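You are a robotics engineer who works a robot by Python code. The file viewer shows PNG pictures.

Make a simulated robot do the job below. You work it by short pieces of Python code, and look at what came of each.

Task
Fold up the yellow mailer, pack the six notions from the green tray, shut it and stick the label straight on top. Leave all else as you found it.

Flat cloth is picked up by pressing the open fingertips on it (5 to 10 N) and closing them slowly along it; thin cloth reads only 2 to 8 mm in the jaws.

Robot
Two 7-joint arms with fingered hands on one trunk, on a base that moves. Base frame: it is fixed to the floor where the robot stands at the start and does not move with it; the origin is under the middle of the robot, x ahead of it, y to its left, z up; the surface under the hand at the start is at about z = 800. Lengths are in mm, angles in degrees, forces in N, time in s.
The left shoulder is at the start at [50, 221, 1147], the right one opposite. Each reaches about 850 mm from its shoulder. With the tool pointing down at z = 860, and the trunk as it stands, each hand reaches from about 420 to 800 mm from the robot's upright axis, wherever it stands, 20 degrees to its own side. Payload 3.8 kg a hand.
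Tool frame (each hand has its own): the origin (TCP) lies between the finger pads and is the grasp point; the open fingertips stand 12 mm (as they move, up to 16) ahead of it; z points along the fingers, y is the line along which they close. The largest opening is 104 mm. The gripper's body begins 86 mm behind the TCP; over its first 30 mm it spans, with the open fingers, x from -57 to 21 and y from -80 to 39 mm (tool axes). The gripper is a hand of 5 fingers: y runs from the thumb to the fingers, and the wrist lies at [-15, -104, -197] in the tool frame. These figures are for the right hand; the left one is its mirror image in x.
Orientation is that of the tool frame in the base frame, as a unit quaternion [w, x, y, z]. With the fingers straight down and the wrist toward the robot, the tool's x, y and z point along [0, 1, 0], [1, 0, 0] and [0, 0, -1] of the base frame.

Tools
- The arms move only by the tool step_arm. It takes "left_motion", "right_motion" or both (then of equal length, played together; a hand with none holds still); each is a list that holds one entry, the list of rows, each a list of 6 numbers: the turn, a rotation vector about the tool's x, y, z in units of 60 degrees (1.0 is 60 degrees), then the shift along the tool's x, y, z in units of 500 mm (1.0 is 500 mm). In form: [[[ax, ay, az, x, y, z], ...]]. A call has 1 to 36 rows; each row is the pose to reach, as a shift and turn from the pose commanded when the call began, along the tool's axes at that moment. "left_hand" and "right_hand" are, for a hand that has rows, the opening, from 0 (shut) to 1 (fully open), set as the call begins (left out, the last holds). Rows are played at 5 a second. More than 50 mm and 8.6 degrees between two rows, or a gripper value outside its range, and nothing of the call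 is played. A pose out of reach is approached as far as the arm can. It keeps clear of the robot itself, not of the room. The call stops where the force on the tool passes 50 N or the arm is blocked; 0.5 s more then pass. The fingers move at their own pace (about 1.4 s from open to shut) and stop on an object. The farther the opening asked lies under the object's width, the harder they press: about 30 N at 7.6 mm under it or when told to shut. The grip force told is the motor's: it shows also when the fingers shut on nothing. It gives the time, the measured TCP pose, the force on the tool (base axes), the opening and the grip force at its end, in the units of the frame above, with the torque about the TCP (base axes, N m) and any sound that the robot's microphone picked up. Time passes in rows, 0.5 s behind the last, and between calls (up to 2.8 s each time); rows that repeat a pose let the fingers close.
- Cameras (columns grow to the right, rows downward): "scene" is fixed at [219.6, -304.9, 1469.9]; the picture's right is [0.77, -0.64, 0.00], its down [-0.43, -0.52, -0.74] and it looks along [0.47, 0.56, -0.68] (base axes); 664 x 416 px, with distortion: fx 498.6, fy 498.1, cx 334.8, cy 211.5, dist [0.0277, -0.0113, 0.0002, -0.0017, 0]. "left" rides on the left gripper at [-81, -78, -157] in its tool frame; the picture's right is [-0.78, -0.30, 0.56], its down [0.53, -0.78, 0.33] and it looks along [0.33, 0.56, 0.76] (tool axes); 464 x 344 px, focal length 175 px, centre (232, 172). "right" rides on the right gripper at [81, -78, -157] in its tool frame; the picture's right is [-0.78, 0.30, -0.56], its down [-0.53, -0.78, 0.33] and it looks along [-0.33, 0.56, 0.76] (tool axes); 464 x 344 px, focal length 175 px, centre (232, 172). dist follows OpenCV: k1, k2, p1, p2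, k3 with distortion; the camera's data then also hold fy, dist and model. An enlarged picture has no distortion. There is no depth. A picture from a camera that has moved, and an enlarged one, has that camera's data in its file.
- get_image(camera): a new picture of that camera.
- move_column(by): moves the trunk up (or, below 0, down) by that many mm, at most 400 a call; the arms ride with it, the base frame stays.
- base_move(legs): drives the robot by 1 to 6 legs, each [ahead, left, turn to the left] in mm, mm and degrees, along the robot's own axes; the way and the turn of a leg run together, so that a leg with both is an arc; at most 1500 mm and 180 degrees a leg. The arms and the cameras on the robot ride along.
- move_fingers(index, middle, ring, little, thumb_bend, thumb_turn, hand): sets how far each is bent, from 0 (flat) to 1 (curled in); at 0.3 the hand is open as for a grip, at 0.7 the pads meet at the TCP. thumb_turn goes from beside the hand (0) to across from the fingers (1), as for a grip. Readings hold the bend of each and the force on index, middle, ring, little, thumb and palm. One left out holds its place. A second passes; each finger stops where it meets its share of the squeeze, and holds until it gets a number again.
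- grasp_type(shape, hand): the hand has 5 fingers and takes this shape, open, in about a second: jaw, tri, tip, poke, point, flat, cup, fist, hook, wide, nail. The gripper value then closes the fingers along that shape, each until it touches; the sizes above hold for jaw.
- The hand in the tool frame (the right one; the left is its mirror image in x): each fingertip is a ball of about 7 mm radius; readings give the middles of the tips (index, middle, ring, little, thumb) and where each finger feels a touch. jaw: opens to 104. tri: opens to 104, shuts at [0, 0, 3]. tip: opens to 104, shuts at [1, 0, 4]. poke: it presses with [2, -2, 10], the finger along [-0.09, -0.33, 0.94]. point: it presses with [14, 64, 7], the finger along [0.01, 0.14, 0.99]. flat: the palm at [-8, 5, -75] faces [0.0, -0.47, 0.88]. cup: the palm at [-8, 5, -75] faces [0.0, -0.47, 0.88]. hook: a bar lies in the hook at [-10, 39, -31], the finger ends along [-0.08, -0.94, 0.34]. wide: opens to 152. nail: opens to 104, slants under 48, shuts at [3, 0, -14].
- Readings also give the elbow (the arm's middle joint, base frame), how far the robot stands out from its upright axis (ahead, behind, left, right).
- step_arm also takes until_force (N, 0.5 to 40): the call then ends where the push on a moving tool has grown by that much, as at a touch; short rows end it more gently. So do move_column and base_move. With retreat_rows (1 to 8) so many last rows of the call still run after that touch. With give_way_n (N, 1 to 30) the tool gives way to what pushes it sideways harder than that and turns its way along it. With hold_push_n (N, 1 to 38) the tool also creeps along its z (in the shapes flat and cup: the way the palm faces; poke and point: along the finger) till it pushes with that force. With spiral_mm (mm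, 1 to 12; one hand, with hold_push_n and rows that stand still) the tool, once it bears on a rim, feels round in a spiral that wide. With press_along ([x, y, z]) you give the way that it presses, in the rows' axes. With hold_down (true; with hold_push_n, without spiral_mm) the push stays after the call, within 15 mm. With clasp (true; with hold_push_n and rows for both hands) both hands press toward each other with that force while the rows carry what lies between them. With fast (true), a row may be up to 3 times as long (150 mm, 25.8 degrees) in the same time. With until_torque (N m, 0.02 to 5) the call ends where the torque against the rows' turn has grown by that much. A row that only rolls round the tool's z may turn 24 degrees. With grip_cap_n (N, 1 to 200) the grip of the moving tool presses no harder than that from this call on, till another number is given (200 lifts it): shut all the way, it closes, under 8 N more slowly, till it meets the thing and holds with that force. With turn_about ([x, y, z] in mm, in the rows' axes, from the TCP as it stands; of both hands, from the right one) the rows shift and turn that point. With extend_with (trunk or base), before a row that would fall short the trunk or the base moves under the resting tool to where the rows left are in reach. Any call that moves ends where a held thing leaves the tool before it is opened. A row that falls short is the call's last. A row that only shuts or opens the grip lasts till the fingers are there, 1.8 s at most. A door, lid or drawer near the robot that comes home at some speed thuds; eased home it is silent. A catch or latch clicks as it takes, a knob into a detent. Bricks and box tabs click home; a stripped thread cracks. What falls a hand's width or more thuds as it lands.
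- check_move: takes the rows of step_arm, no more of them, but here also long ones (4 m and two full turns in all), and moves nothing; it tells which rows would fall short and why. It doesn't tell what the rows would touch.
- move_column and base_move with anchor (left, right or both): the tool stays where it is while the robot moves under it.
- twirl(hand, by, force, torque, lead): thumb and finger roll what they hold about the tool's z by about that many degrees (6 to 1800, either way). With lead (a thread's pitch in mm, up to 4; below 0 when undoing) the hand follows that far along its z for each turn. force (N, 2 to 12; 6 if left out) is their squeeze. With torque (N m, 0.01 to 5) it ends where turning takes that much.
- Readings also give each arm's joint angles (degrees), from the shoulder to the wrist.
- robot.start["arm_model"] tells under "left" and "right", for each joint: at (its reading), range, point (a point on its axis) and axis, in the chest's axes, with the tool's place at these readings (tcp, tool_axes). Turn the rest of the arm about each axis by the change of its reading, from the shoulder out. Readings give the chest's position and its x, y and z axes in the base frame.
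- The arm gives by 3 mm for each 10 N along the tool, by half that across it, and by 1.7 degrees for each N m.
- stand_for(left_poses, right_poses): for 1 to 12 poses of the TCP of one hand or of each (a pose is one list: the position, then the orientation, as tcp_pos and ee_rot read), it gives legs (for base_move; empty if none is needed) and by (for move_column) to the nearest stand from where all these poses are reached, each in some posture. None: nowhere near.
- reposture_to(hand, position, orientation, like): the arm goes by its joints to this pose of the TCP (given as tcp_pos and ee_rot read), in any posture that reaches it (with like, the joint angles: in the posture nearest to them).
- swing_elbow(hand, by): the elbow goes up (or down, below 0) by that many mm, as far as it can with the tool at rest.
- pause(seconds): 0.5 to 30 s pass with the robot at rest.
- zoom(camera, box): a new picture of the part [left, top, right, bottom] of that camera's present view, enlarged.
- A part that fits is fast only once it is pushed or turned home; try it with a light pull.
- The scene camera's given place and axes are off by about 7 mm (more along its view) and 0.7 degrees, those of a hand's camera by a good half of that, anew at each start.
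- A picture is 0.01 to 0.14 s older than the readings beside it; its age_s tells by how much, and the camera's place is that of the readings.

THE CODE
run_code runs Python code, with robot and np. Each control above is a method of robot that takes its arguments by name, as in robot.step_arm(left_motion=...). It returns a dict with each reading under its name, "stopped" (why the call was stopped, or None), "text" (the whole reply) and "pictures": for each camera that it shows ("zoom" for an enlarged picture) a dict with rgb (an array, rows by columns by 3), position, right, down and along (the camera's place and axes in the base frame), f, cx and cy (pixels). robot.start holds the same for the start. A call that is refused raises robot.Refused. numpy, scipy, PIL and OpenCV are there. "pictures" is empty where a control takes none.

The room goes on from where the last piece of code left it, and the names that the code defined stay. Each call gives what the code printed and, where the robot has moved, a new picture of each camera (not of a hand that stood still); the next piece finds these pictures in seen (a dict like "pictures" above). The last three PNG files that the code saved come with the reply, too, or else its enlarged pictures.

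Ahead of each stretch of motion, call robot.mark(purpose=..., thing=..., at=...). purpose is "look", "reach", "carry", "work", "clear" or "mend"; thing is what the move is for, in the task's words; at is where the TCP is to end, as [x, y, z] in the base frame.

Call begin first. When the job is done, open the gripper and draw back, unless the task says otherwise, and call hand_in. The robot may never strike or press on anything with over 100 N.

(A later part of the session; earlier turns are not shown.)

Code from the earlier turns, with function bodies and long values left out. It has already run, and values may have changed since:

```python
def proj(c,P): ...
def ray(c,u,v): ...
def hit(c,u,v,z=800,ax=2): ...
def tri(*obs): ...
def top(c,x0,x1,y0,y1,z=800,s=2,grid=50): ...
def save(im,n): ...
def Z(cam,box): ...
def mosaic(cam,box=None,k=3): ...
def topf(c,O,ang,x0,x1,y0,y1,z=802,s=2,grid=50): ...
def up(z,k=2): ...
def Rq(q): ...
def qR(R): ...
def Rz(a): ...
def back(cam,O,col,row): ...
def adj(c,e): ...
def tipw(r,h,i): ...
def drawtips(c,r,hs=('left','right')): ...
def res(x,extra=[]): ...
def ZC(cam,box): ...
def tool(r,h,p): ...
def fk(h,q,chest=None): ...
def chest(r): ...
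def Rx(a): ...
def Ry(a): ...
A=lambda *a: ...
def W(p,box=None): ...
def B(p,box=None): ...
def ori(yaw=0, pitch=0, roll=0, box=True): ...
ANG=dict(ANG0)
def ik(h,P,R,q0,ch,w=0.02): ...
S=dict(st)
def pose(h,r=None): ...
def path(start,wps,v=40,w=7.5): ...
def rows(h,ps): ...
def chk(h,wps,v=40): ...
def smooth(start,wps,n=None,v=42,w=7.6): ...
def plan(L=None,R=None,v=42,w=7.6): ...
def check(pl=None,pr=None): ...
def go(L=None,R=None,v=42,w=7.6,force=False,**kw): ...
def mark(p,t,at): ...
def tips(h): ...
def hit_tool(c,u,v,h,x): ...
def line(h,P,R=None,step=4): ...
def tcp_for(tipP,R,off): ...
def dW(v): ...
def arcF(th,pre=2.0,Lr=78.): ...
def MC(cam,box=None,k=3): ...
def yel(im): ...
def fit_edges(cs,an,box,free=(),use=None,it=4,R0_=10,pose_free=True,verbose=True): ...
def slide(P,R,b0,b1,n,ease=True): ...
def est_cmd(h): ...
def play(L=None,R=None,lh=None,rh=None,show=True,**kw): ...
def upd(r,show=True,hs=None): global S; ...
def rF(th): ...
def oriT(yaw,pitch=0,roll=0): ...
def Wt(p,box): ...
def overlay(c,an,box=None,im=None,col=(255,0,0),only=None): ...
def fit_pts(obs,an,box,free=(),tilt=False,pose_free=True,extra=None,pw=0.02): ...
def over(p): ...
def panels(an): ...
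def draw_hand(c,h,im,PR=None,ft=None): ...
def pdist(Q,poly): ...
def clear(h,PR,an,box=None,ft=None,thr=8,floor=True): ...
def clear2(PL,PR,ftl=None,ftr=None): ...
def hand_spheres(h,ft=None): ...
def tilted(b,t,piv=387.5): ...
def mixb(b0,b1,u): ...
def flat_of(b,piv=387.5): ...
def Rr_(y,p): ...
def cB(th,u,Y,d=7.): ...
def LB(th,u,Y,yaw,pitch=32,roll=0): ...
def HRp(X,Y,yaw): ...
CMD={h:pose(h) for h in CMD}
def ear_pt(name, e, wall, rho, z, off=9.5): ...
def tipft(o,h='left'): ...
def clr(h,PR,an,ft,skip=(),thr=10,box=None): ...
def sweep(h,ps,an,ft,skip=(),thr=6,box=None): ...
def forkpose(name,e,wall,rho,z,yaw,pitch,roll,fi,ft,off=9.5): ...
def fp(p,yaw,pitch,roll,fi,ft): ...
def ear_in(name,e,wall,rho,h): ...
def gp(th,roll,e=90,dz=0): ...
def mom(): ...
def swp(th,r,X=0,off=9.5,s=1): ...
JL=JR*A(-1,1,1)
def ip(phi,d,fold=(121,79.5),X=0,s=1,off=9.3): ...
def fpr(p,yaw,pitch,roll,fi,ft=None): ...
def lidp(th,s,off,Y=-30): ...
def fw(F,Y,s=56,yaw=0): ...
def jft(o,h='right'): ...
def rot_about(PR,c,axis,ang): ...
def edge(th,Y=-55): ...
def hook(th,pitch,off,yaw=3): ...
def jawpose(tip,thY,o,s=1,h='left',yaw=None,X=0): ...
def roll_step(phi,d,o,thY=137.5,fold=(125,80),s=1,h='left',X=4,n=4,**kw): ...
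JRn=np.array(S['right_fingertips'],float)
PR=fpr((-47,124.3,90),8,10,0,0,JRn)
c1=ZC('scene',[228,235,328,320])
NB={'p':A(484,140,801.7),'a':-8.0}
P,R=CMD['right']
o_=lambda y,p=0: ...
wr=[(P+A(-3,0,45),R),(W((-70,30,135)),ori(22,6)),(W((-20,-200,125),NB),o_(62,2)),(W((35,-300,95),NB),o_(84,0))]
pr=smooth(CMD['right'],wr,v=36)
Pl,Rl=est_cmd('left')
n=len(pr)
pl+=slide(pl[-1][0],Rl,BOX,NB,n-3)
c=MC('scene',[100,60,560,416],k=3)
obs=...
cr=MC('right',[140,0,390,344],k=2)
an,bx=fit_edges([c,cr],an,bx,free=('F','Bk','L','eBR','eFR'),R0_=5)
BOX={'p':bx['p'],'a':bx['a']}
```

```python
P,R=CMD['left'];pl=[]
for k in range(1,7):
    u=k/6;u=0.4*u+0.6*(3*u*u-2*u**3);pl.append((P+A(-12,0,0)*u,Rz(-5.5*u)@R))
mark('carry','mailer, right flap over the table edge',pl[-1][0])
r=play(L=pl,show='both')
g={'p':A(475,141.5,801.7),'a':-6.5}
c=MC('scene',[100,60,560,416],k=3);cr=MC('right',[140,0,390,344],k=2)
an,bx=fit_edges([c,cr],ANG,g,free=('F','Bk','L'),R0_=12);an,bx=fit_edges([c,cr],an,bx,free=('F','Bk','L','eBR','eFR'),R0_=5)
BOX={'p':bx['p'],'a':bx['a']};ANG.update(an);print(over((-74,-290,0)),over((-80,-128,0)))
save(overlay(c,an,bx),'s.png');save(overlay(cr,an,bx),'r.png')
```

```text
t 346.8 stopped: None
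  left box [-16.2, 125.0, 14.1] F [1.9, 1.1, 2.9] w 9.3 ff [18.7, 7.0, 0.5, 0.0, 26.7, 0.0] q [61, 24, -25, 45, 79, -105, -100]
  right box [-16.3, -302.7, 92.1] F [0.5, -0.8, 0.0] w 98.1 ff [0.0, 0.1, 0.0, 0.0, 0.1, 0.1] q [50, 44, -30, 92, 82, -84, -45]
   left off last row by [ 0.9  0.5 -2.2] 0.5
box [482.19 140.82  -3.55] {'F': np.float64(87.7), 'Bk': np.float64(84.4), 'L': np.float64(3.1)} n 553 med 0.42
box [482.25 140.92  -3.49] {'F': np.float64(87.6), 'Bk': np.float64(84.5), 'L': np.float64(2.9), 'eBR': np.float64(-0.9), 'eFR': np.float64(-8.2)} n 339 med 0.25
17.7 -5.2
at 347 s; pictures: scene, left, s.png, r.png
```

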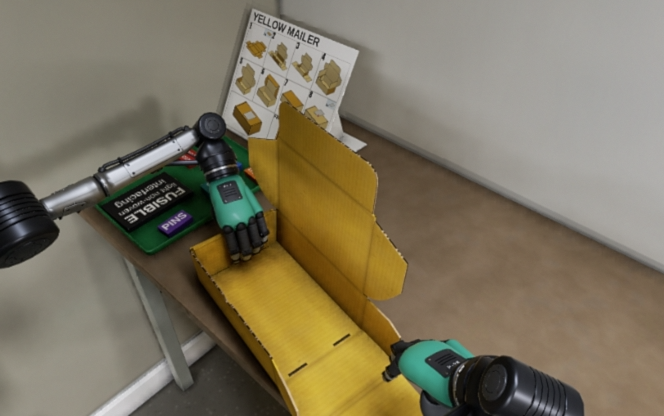

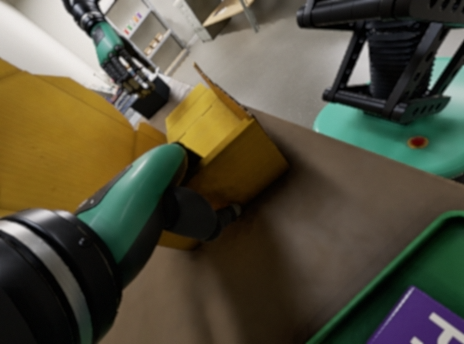

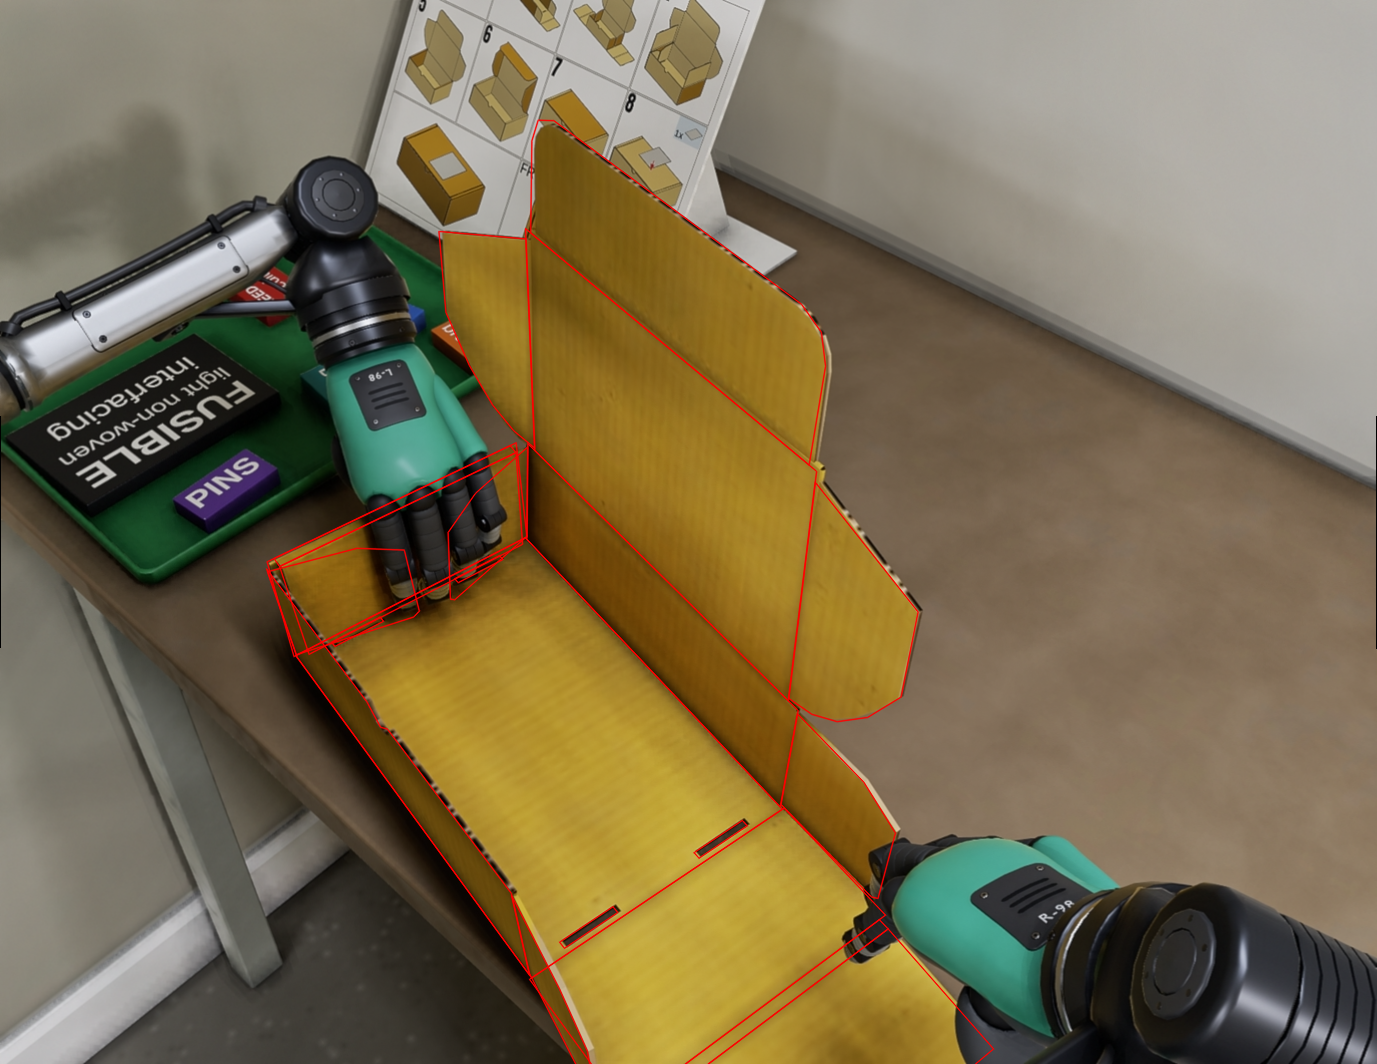

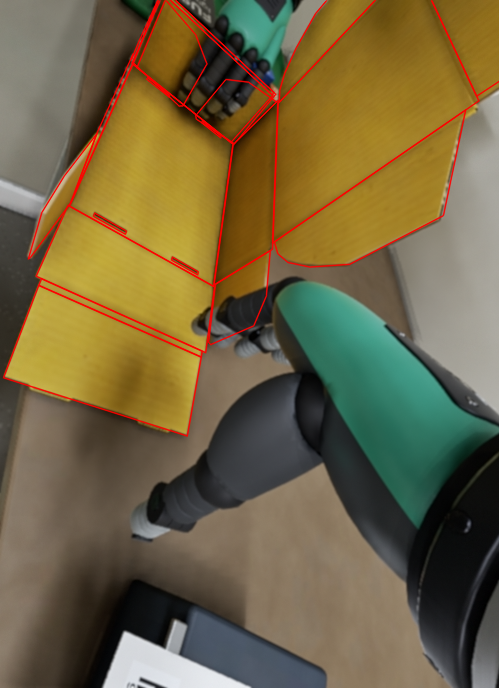

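```python
P,R=CMD['left'];pl=[(P+A(-13*u,0,1.5*min(1,2*u)),R) for u in(.25,.65,1)]
mark('carry','mailer, right flap over the table edge',pl[-1][0])
r=play(L=pl,show='both')
g={'p':BOX['p']+A(-13,0,0),'a':BOX['a']}
c=MC('scene',[100,60,560,416],k=3);cr=MC('right',[140,0,390,344],k=2)
an,bx=fit_edges([c,cr],ANG,g,free=('F','Bk','L'),R0_=10)
BOX={'p':bx['p'],'a':bx['a']};ANG.update(an);print(over((-74,-290,0)),over((-80,-128,0)))
ANG.update(sL=89.5,tL=100,iL=81,eFL=90,eBL=90)
P,R=CMD['left'];print(np.round(B(P)))
wl=[(P+A(0,0,12),R),(W((-6,122,60)),ori(-96,4)),(W((-6,112,108)),ori(-88,-3)),(W((-7,55,104)),ori(-72,-3)),(W((-8,42,55)),ori(-63,0)),(W((-8,42,17)),ori(-62,0.5))]
pl=[CMD['left']]+smooth(CMD['left'],wl,v=30)
print(len(pl),sweep('left',pl[3:],ANG,JL,thr=8),check(pl))
save(overlay(c,an,bx),'s.png')
```

```text
t 347.9 stopped: None
  left box [-17.5, 124.4, 15.6] F [0.6, -0.6, 0.1] w 9.2 ff [17.8, 7.4, 0.8, 0.0, 26.1, 0.0] q [57, 26, -24, 53, 80, -105, -97]
  right box [13.6, -302.0, 92.2] F [0.0, -0.3, 0.4] w 98.1 ff [0.1, 0.0, 0.1, 0.0, 0.0, 0.0] q [50, 44, -30, 92, 82, -84, -45]
box [465.23 140.2   -4.76] {'F': np.float64(87.8), 'Bk': np.float64(84.5), 'L': np.float64(2.7)} n 497 med 0.31
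40.6 14.2
[ -4. 126.  15.]
11 {'t0-base': (5, 7), 't1-base': (4, 7), 'tt-base': (5, 7), 't0-floor': (8, 7), 't1-floor': (7, 7), 'tt-floor': (8, 7)} every row is in reach
at 348 s; pictures: scene, left, s.png
```

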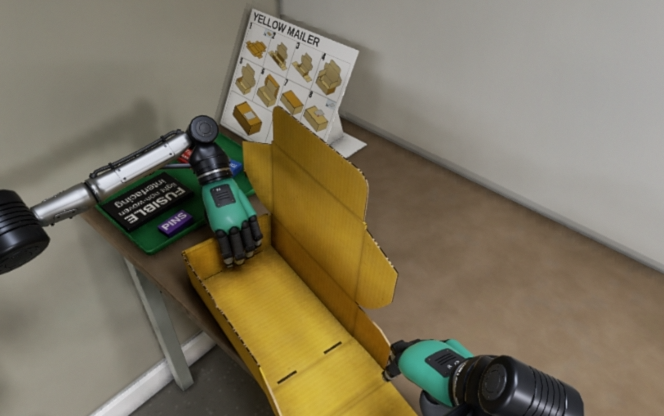

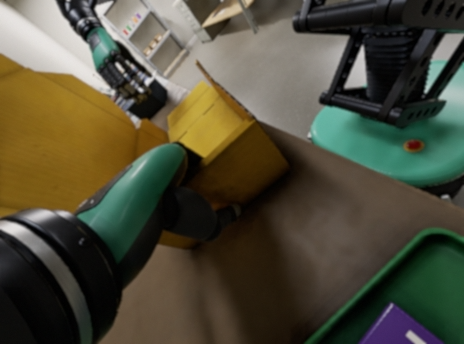

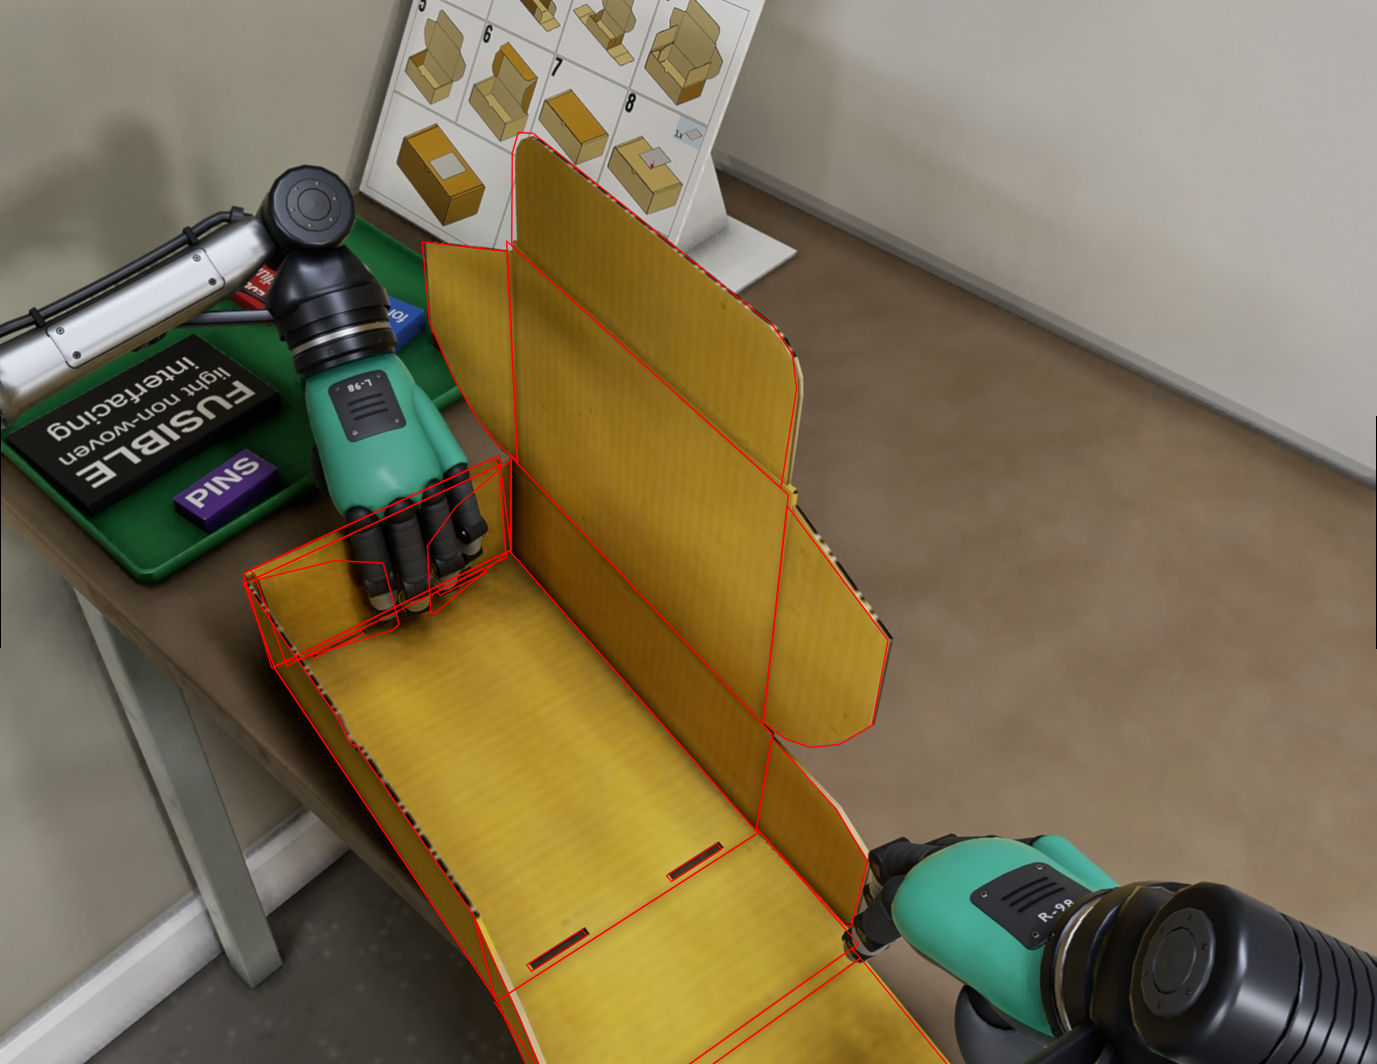

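```python
pl=[CMD['left']]+pl
mark('reach','base of the mailer, to hold it down',pl[-1][0])
r=play(L=pl,lh=1,show='both')
mark('work','base of the mailer, held down',W((-8,42,11)))
r=play(L=[(W((-8,42,12)),ori(-62,0.8))]*7,hold_push_n=28,hold_down=True);print(tips('left'))
mark('reach','back-right ear of the mailer',W((90,-280,10)))
r=upd(robot.move_fingers(hand='right',index=0,middle=1,ring=1,little=1,thumb_bend=0.8,thumb_turn=0),hs=['right']);print(S['right_fingertips'],S['right_bend'])
c=MC('scene',[100,60,560,416],k=3);cr=MC('right',[140,0,390,344],k=2)
an,bx=fit_edges([c,cr],ANG,BOX,free=('F','Bk','L','eBR','eFR'),R0_=6);BOX={'p':bx['p'],'a':bx['a']};ANG.update(an)
save(overlay(c,an,bx),'s.png')
```

```text
t 352.7 stopped: None
  left box [-11.3, 42.1, 16.7] F [0.0, -0.2, 0.1] w 100.4 ff [0.0, 0.1, 0.1, 0.1, 0.1, 0.2] q [39, 32, -26, 93, 67, -79, -44]
  right box [37.1, -299.5, 92.2] F [-0.3, -0.9, -0.3] w 98.1 ff [0.1, 0.0, 0.1, 0.1, 0.0, 0.0] q [50, 44, -30, 92, 83, -85, -45]
   left off last row by [-3.3  0.1 -0.3] 0.5
t 354.6 stopped: None
  left box [-7.7, 40.3, 9.7] F [-7.3, 4.4, 29.3] w 101.4 ff [0.0, 18.8, 0.0, 0.0, 10.1, 0.0] q [38, 31, -26, 91, 68, -77, -46]
   left off last row by [  1.5  -2.5 -11.1] 0.8
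[[ 14.9 -14.5   9.5]
 [ 28.7  -6.5   8. ]
 [ 44.1  -0.7  12.3]
 [ 55.6  12.6  30.6]
 [-36.3  94.8   6.5]]
t 356.7 stopped: None
  right box [38.7, -299.2, 92.2] F [-0.3, -0.2, 0.1] w 65.6 ff [0.0, 0.0, 0.0, 0.0, 0.0, 0.0] q [50, 43, -30, 91, 82, -84, -45]
[[9.8, 82.4, -10.2], [-9.3, -18.3, -38.7], [-23.0, -23.7, -34.5], [-32.6, -18.0, -30.7], [46.4, 11.2, -14.3]] [0.11, 0.9, 0.87, 0.83, 0.89, 0.64]
box [465.09 140.71  -4.85] {'F': np.float64(87.7), 'Bk': np.float64(84.5), 'L': np.float64(3.0), 'eBR': np.float64(-1.0), 'eFR': np.float64(-4.9)} n 355 med 0.31
at 357 s; pictures: scene, right, left, s.png
```

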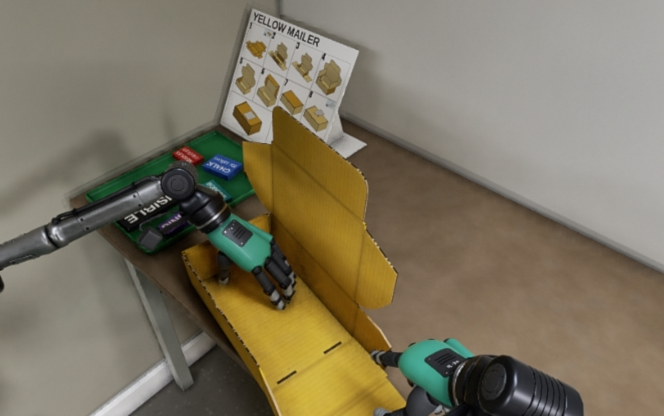

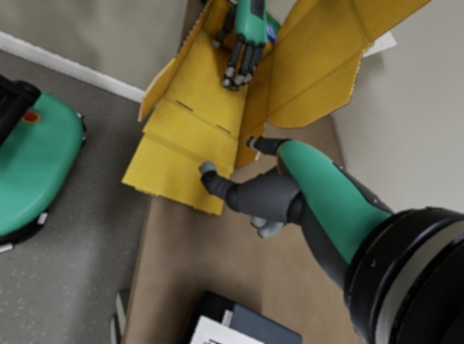

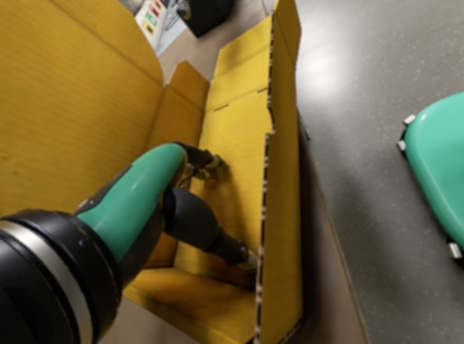

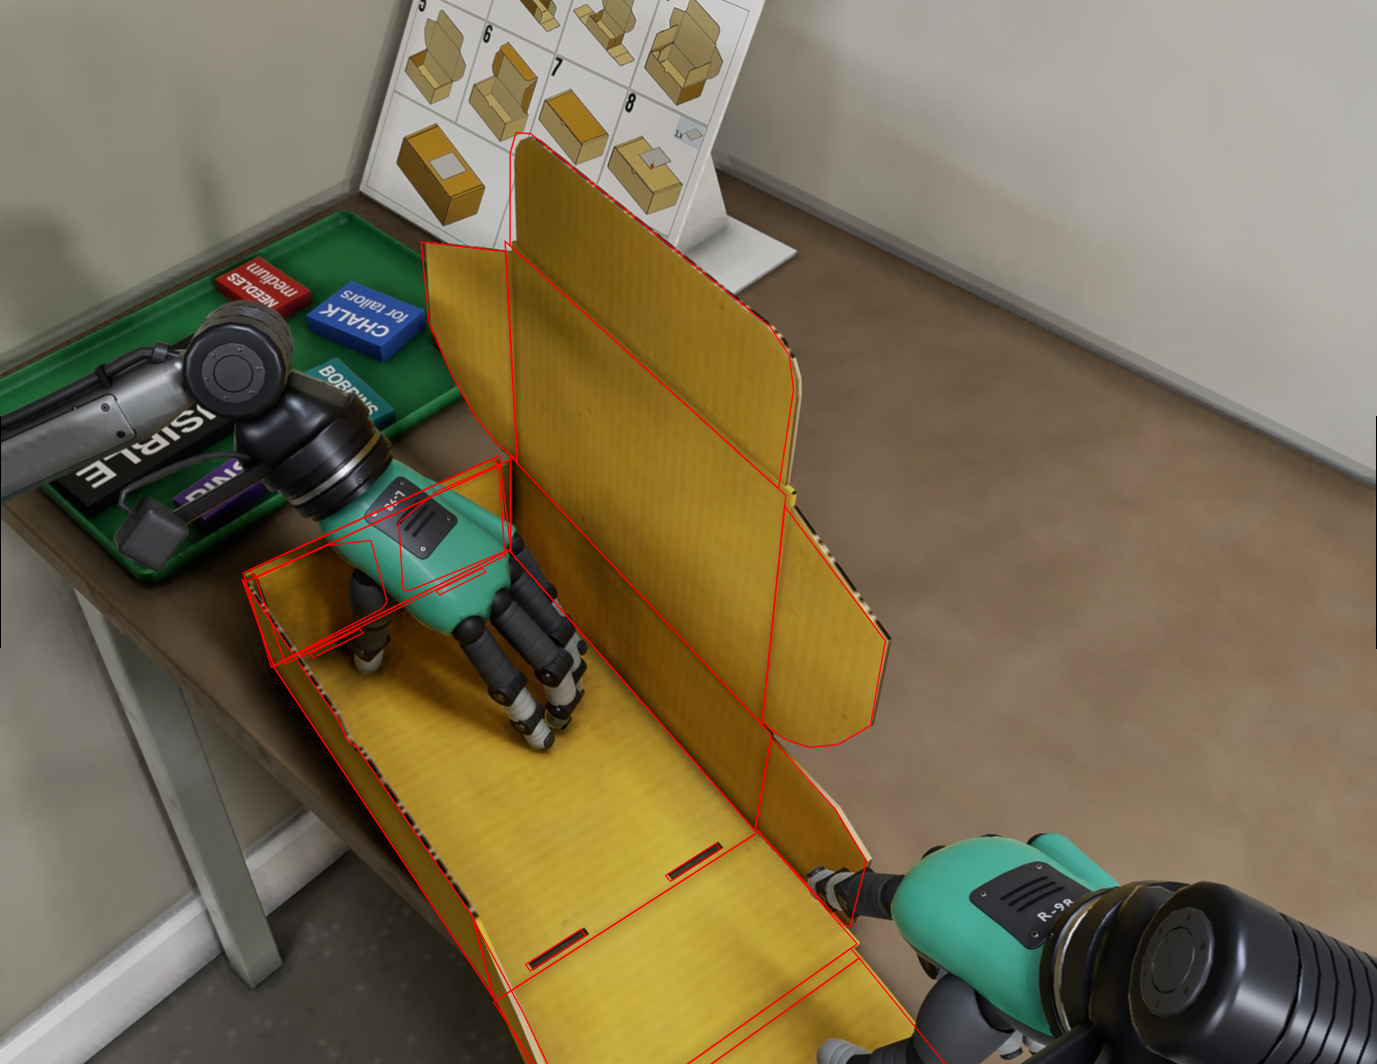

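```python
IR=np.array([[12.6,95.6,-24.7],[-8.4,-8.4,-57.9],[-24,-9,-62],[-35.2,-9,-67],[46,11,-14]],float);ch=chest(S)
app=[fp((82,-228,84),84,0,0,0,IR),fp((106,-208,46),88,0,0,0,IR),fp((104,-187,38),88,0,0,0,IR)]
BR=[(10,84.5,60,38,88,0,0),(40,84.5,61,38,84,0,0),(70,84.5,60,38,74,0,0),(95,84.5,59,38,64,0,0),(118,84.5,58,38,55,0,0),(140,84.5,56,38,48,0,0)]
arc=[forkpose('eBR',*a,0,IR) for a in BR]
p1=smooth(CMD['right'],app,v=28);p2=smooth(p1[-1],arc,v=14,w=5)
print(len(p1),len(p2),sweep('right',p1,ANG,IR,thr=8),check(None,p1+p2))
for a,PR in zip(BR,arc): print(a[0],clr('right',PR,dict(ANG,eBR=a[0]),IR,thr=8),clear2(pose('left'),PR,None,IR))
mark('reach','back-right ear of the mailer',p1[-1][0])
r=play(R=p1);print(S['right_fingertips'])
mark('work','back-right ear of the mailer, folded in',p2[-1][0])
r=play(R=smooth(CMD['right'],arc,v=14,w=5),show='both');print(tips('right'),S['right_fingertips'])
c=MC('scene',[200,150,460,416],k=3);cr=MC('right',[140,0,390,250],k=2)
save(overlay(c,dict(ANG,eBR=135),BOX),'s.png');save(overlay(cr,dict(ANG,eBR=135),BOX),'r.png')
```

```text
6 16 {} every row is in reach
10 {'f0-eBR': 2, 't0-eBR': 0} ('f0', 'f0', 170)
40 {'f0-eBR': 8, 't0-eBR': 0} ('f0', 'f0', 153)
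70 {'t0-eBR': 0} ('f0', 'f0', 127)
95 {'t0-eBR': 0} ('f0', 'f0', 102)
118 {'t0-eBR': 0} ('f0', 'f0', 80)
140 {'t0-eBR': 0} ('f0', 'f0', 66)
t 358.6 stopped: None
  right box [112.9, -282.5, 12.8] F [-0.1, 0.5, 0.5] w 77.4 ff [0.1, 0.1, 0.0, 0.0, 0.1, 0.0] q [60, 28, -36, 57, 79, -82, -71]
[[12.8, 96.1, -23.1], [-10.1, -6.4, -55.8], [-24.1, -10.4, -60.7], [-31.7, -19.0, -53.4], [60.5, 17.3, -27.9]]
t 362.4 stopped: None
  left box [-7.1, 39.7, 9.6] F [-5.7, 2.5, 28.1] w 95.3 ff [0.0, 16.2, 0.0, 0.0, 11.4, 0.0] q [38, 31, -26, 91, 68, -77, -46]
  right box [-15.4, -169.9, 11.1] F [0.3, -0.1, 0.6] w 70.6 ff [0.5, 0.1, 0.1, 0.0, 0.0, 0.1] q [36, 32, -40, 110, 39, -71, 6]
   right off last row by [-0.7 -1.4 -2.2] 0.7
[[  30.4  -87.1   30.6]
 [ -12.7 -181.    67. ]
 [  -4.2 -192.9   74. ]
 [   3.6 -201.2   78.5]
 [ -49.6 -116.7   37.6]] [[21.3, 92.2, -19.7], [-10.1, -6.4, -55.8], [-24.5, -9.5, -62.6], [-35.9, -10.4, -67.0], [60.7, 16.6, -27.2]]
at 363 s; pictures: scene, right, left, s.png, r.png
```

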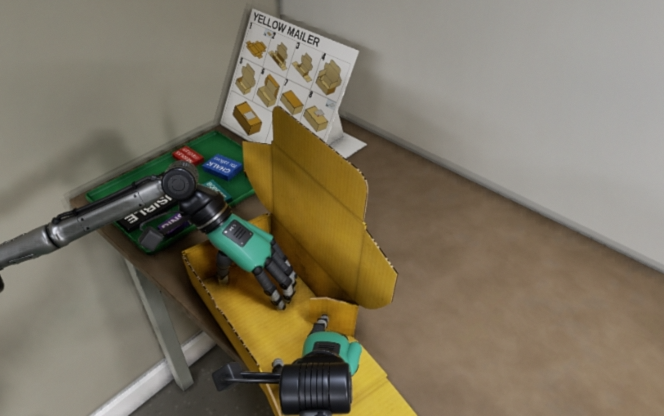

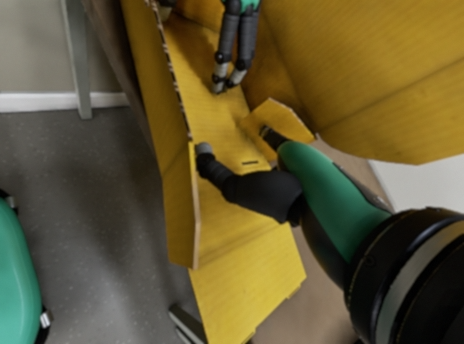

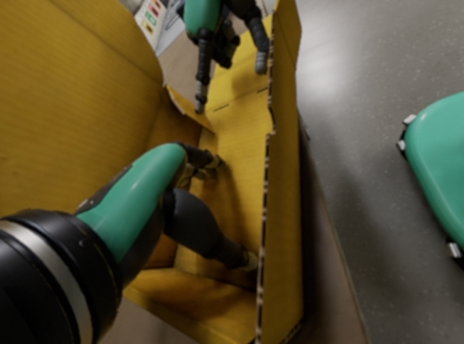

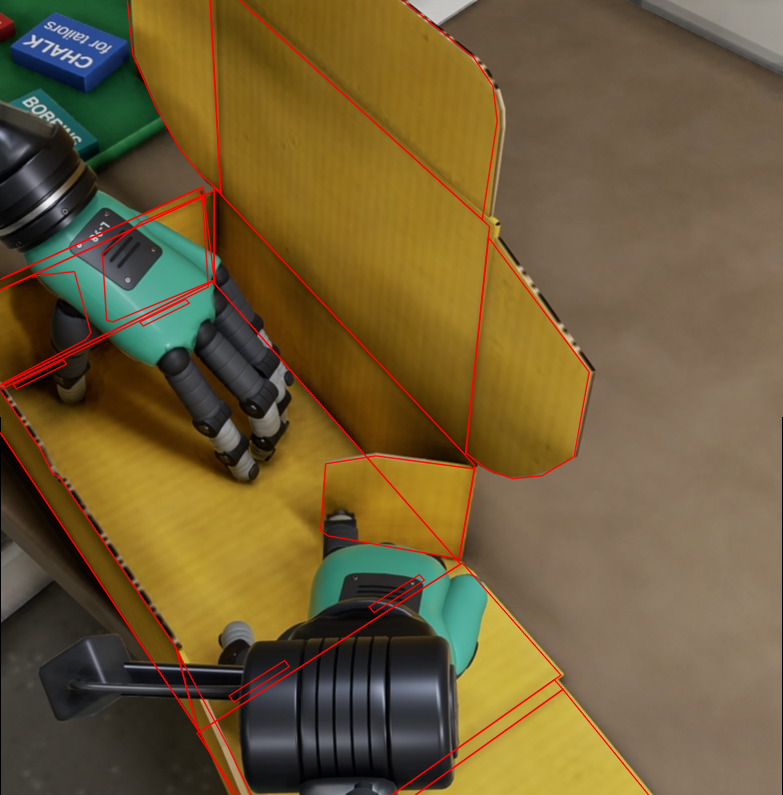

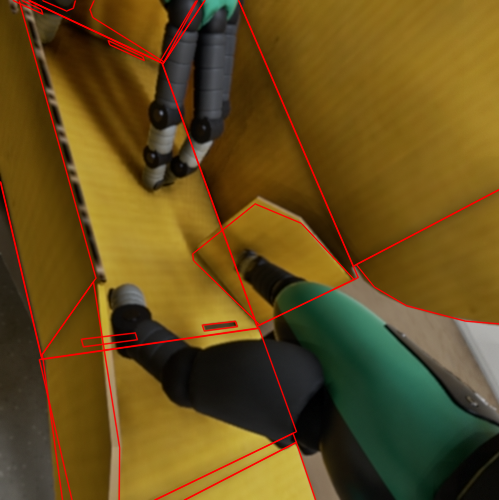

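```python
IR=np.array([[12.7,96,-23.5],[-10,-6.4,-55.8],[-24.5,-9.5,-62.6],[-35.9,-10.4,-67],[60.7,16.6,-27.2]],float)
app=[fp((20,-125,38),68,0,0,0,IR),fp((2,-178,42),80,0,0,0,IR),fp((-40,-224,46),88,0,0,0,IR),fp((-100,-222,42),92,0,0,0,IR),fp((-108,-188,38),94,0,0,0,IR)]
FR_=[(5,87.7,60,38,94,0,0),(38,87.7,60,38,96,0,0),(68,87.7,59,38,100,0,0),(94,87.7,57,38,104,0,0),(117,87.7,54,38,108,0,0),(140,87.7,52,38,112,0,0)]
arc=[forkpose('eFR',*a,0,IR) for a in FR_]
p1=smooth(CMD['right'],app,v=28);p2=smooth(p1[-1],arc,v=14,w=5);A_=dict(ANG,eBR=80,eFR=-8)
print(len(p1),len(p2),sweep('right',p1[3:],A_,IR,thr=8),check(None,p1+p2))
for a,PR in zip(FR_,arc): print(a[0],clr('right',PR,dict(A_,eFR=a[0]),IR,thr=8),clear2(pose('left'),PR,None,IR))
r=upd(robot.pause(seconds=4),show=False)
mark('reach','front-right ear of the mailer',p1[-1][0])
r=play(R=p1)
mark('work','front-right ear of the mailer, folded in',p2[-1][0])
r=play(R=smooth(CMD['right'],arc,v=14,w=5),show='both');print(tips('right'),S['right_fingertips'])
c=MC('scene',[200,150,460,416],k=3);cr=MC('right',[140,0,390,250],k=2)
save(overlay(c,dict(ANG,eBR=80,eFR=135),BOX),'s.png');save(overlay(cr,dict(ANG,eBR=80,eFR=135),BOX),'r.png')
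```

```text
11 14 {'t0-eBR': (-5, 0), 't0-eFR': (5, 7), 'f0-eFR': (3, 7)} every row is in reach
5 {'f0-eFR': -3, 't0-eFR': -2} ('f0', 'f0', 184)
38 {'f0-eFR': 5, 't0-eFR': 0} ('f0', 'f0', 162)
68 {'t0-eFR': 0} ('f0', 'f0', 135)
94 {'t0-eFR': 0} ('f0', 'f0', 109)
117 {'t0-eFR': 0} ('f0', 'f0', 91)
140 {'t0-eFR': 0, 'f1-eBR': -3, 'f2-eBR': -4, 'f3-eBR': -2, 'palm-eBR': 7} ('f0', 'f0', 81)
t 371.8 stopped: None
  right box [-87.7, -283.0, 16.2] F [0.2, -0.2, -0.9] w 78.3 ff [0.0, 0.0, 0.0, 0.0, 0.0, 0.1] q [28, 53, -30, 113, 85, -75, -52]
t 375.3 stopped: None
  left box [-6.3, 39.6, 9.8] F [-4.8, 1.4, 28.6] w 93.3 ff [0.1, 16.7, 0.0, 0.1, 11.3, 0.1] q [38, 31, -26, 91, 68, -77, -46]
  right box [7.9, -176.1, 16.1] F [0.9, 0.1, -0.1] w 75.2 ff [0.7, 0.0, 0.1, 0.0, 0.0, 0.1] q [55, 24, -43, 76, 82, -88, -71]
[[ -47.3  -94.3   44.3]
 [  19.8 -178.5   71.9]
 [  34.3 -175.9   78.7]
 [  45.2 -172.4   83.1]
 [ -54.2 -182.8   43.6]] [[20.0, 96.8, -27.6], [-10.1, -6.4, -55.8], [-24.5, -9.5, -62.6], [-35.9, -10.4, -67.0], [60.0, 17.6, -27.5]]
at 376 s; pictures: scene, right, s.png, r.png
```

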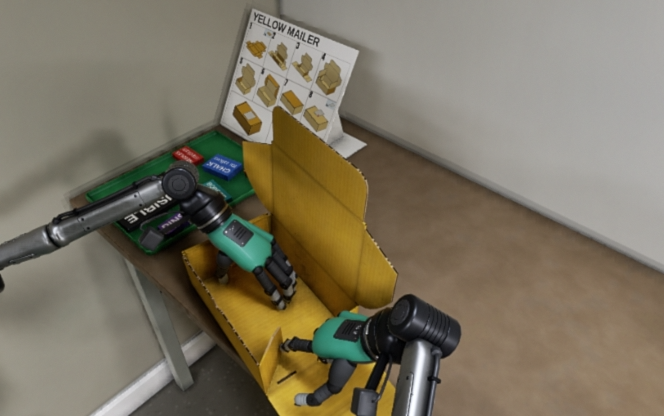

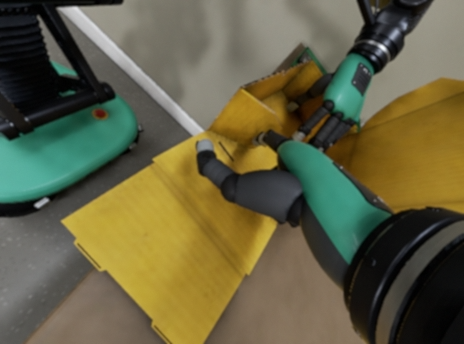

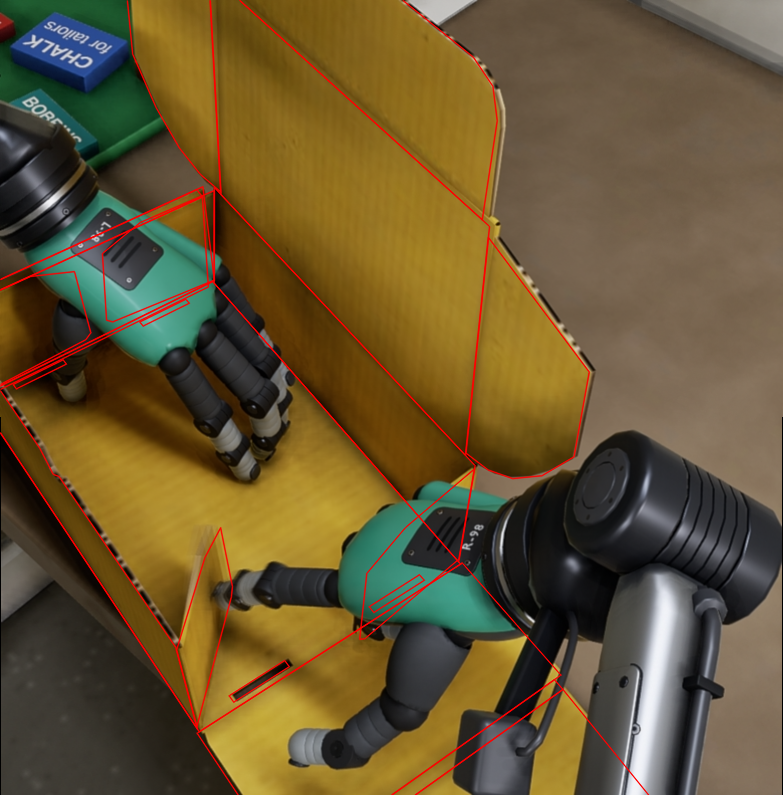

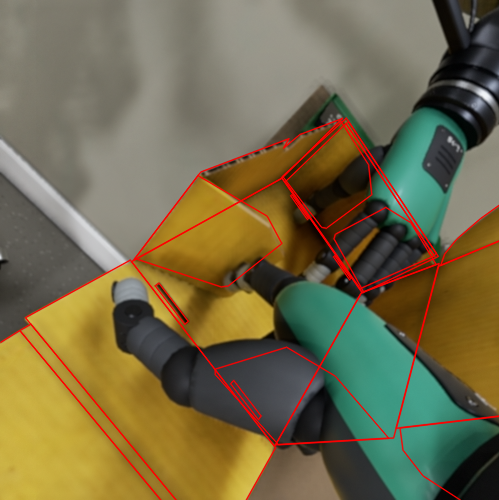

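```python
app=[fp((-30,-150,45),106,0,0,0,IR),fp((-50,-235,56),90,4,0,0,IR),fp((-100,-315,32),64,12,0,0,IR),fp((-92,-308,-15),55,16,0,0,IR),fp((-59,-266,-15),55,18,0,0,IR)]
p1=smooth(CMD['right'],app,v=26);A_=dict(ANG,eBR=82,eFR=82)
print(len(p1),sweep('right',p1[2:],A_,IR,thr=8),check(None,p1))
r=upd(robot.pause(seconds=4),show=False)
mark('reach','right side wall of the mailer',p1[-1][0])
r=play(R=p1,show='both');print(tips('right'),S['right_fingertips'])
c=MC('scene',[160,150,460,416],k=3);cr=MC('right',[140,0,390,250],k=2)
an,bx=fit_edges([c,cr],dict(A_,sR=3),BOX,free=('F','Bk','L','eBR','eFR','sR'),R0_=10)
save(overlay(c,an,bx),'s.png');save(overlay(cr,an,bx),'r.png')
```

```text
18 {'t0-eFR': (1, 0), 'f0-iR': (-9, 15), 't0-iR': (0, 15)} every row is in reach
t 386.7 stopped: None
  left box [-6.0, 39.5, 9.8] F [-2.6, 1.5, 28.3] w 93.0 ff [0.1, 16.6, 0.1, 0.0, 11.2, 0.0] q [38, 31, -26, 91, 68, -77, -46]
  right box [-98.3, -343.0, -65.0] F [-0.2, -1.2, -0.7] w 78.8 ff [0.1, 0.0, 0.1, 0.0, 0.0, 0.1] q [-21, 53, -1, 117, 86, -33, -51]
   right off last row by [-1.5 -0.8  2. ] 0.5
[[ -59.7 -267.4  -11.6]
 [-103.2 -367.9  -13.9]
 [ -94.2 -380.2   -8.4]
 [ -86.  -388.5   -4.5]
 [-144.8 -303.3  -33.5]] [[11.1, 96.5, -24.9], [-10.1, -6.4, -55.8], [-24.5, -9.5, -62.6], [-35.9, -10.4, -67.0], [60.8, 15.7, -28.0]]
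box [465.33 140.42  -4.77] {'F': np.float64(87.6), 'Bk': np.float64(84.7), 'L': np.float64(2.6), 'eBR': np.float64(83.1), 'eFR': np.float64(79.4), 'sR': np.float64(3.0)} n 468 med 0.31
at 387 s; pictures: scene, right, s.png, r.png
```

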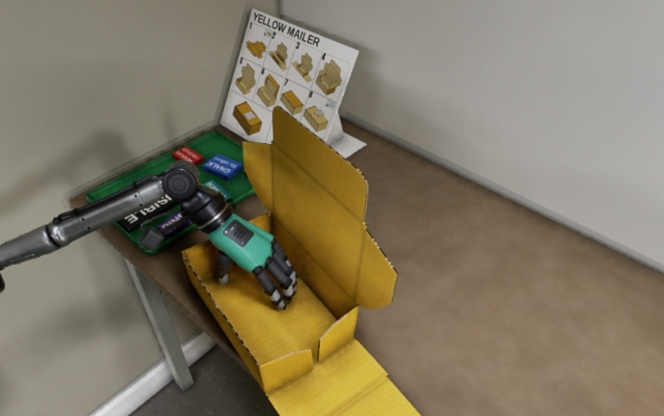

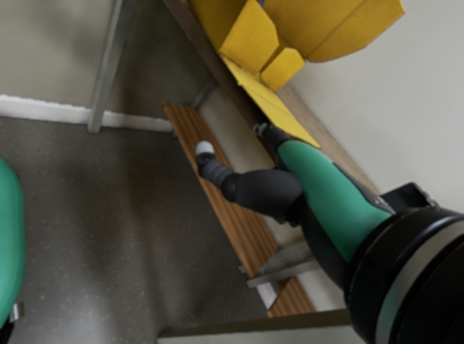

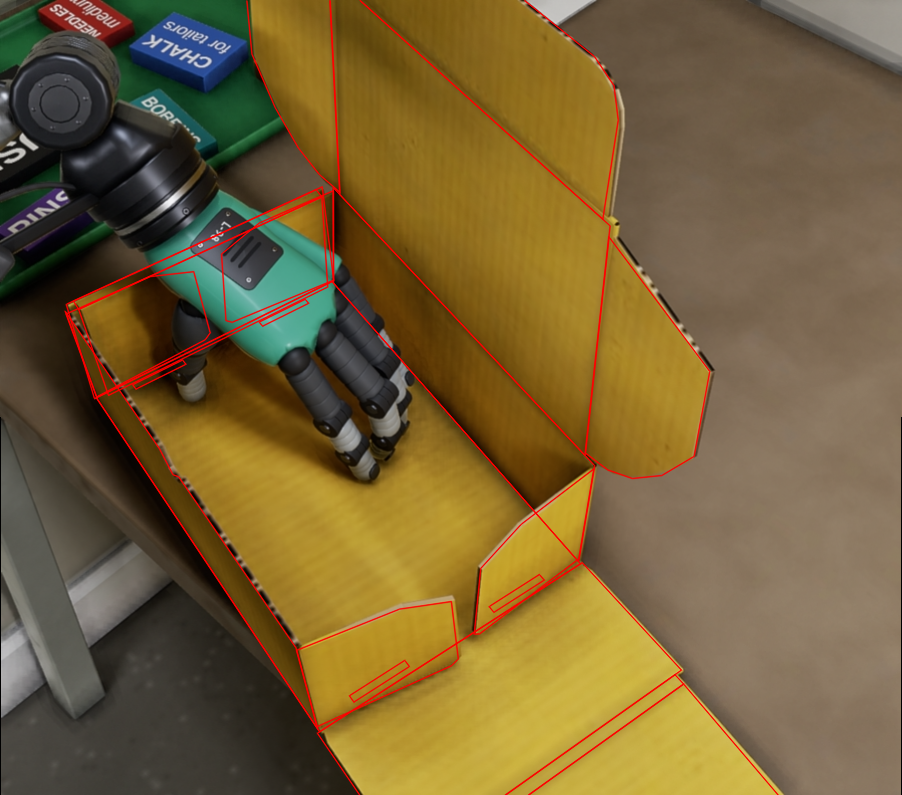

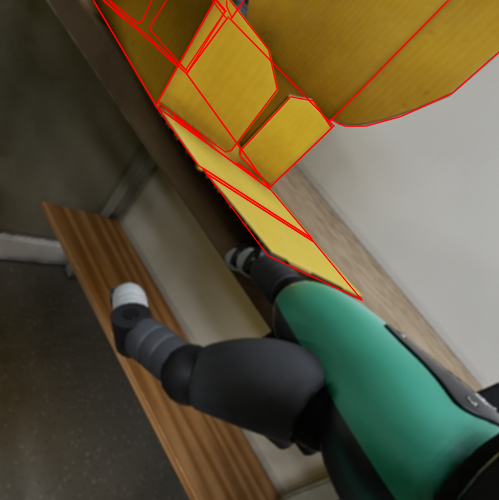

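```python
BOX={'p':bx['p'],'a':bx['a']};ANG.update(an)
wp=[fp((-53,-259,10),56,22,0,0,IR),fp(swp(17,131,-40,s=-1),60,25,0,0,IR),fp(swp(32,133,-26,s=-1),66,27,0,0,IR),fp(swp(50,136,-12,s=-1),74,30,0,0,IR),fp(swp(70,140,-4,s=-1),82,34,0,0,IR),fp(swp(89,145,-6,s=-1),88,38,0,0,IR)]
p1=smooth(CMD['right'],wp,v=15,w=5);print(len(p1),check(None,p1),sweep('right',p1,dict(ANG,sR=91),IR,thr=8))
mark('work','right side wall of the mailer, raised',wp[-1][0])
r=play(R=p1,show='both');print(S['right_fingertips'],tips('right'))
c=MC('scene',[160,150,460,416],k=3);cl=MC('left',[150,0,330,150],k=2)
an,_=fit_edges([c],dict(ANG,sR=86,eFR=90,eBR=90),BOX,free=('sR','F','Bk'),use=('sR','tR','iR','F','Bk','L','wR','Fl'),R0_=10,pose_free=False)
save(overlay(c,an,BOX),'s.png');save(overlay(cl,an,BOX),'l.png')
```

```text
18 every row is in reach {'t0-iR': (5, 17)}
t 393.3 stopped: None
  left box [-6.1, 39.9, 9.9] F [-3.3, 1.5, 28.1] w 93.5 ff [0.1, 16.5, 0.0, 0.0, 11.3, 0.0] q [38, 31, -26, 91, 68, -77, -46]
  right box [6.6, -202.6, 67.5] F [-0.3, -0.4, 0.5] w 80.9 ff [0.6, 0.1, 0.1, 0.0, 0.0, 0.0] q [30, 33, -20, 88, 108, -68, -73]
   right off last row by [ 2.  -1.5  0.3] 0.4
[[11.3, 99.5, -28.4], [-10.1, -6.4, -55.8], [-24.5, -9.5, -62.6], [-35.9, -10.4, -67.0], [61.2, 18.1, -29.9]] [[  -1.9 -141.5  151.3]
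 [  15.2 -242.4  107.4]
 [  29.4 -249.7  110.8]
 [  40.6 -253.5  113.6]
 [ -54.6 -204.4  102.5]]
box [465.33 140.42  -4.77] {'sR': np.float64(87.9), 'F': np.float64(86.7), 'Bk': np.float64(84.7)} n 190 med 0.23
at 394 s; pictures: scene, right, s.png, l.png
```

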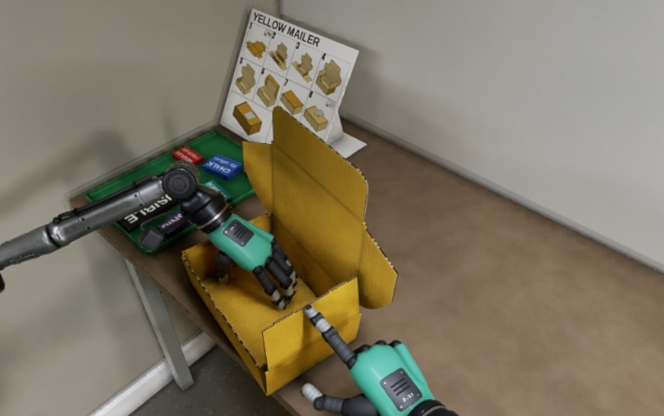

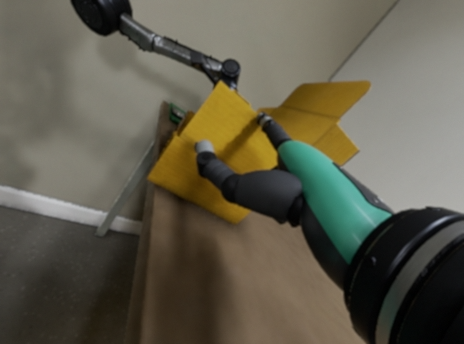

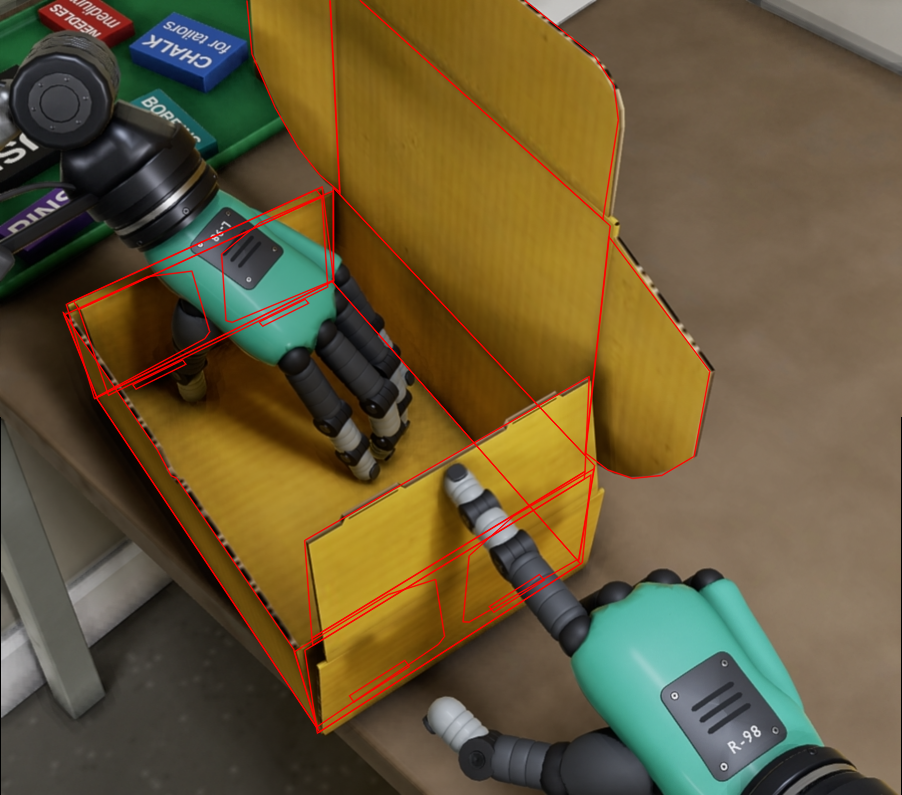

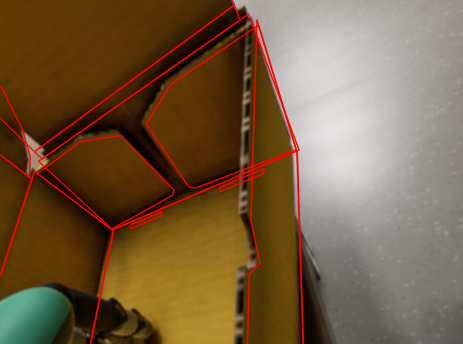

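```python
obs=[(c,'iR',1,591,380),(c,'iR',2,305,541),(c,'sR',1,604,489),(c,'sR',2,319,663)]
an,_=fit_pts(obs,dict(an,sR=78,tR=18),BOX,free=('sR','tR'),pose_free=False)
c1=ZC('scene',[250,340,300,400]);c2=ZC('right',[140,120,260,235]);c3=ZC('left',[185,20,280,100])
save(overlay(c1,an,BOX,only=('sR','tR','F')),'a.png');save(c2['rgb'],'b.png');save(c3['rgb'],'c.png');print(S['right_mean force'])
```

```text
[465.3 140.4 801.7  -4.8   0.   -0. ] {'sR': 80.9, 'tR': 13.2} res [0.7 0.9 0.6 2.4]
[0.38, -0.51, -0.15]
at 396 s; pictures: a.png, b.png, c.png
```

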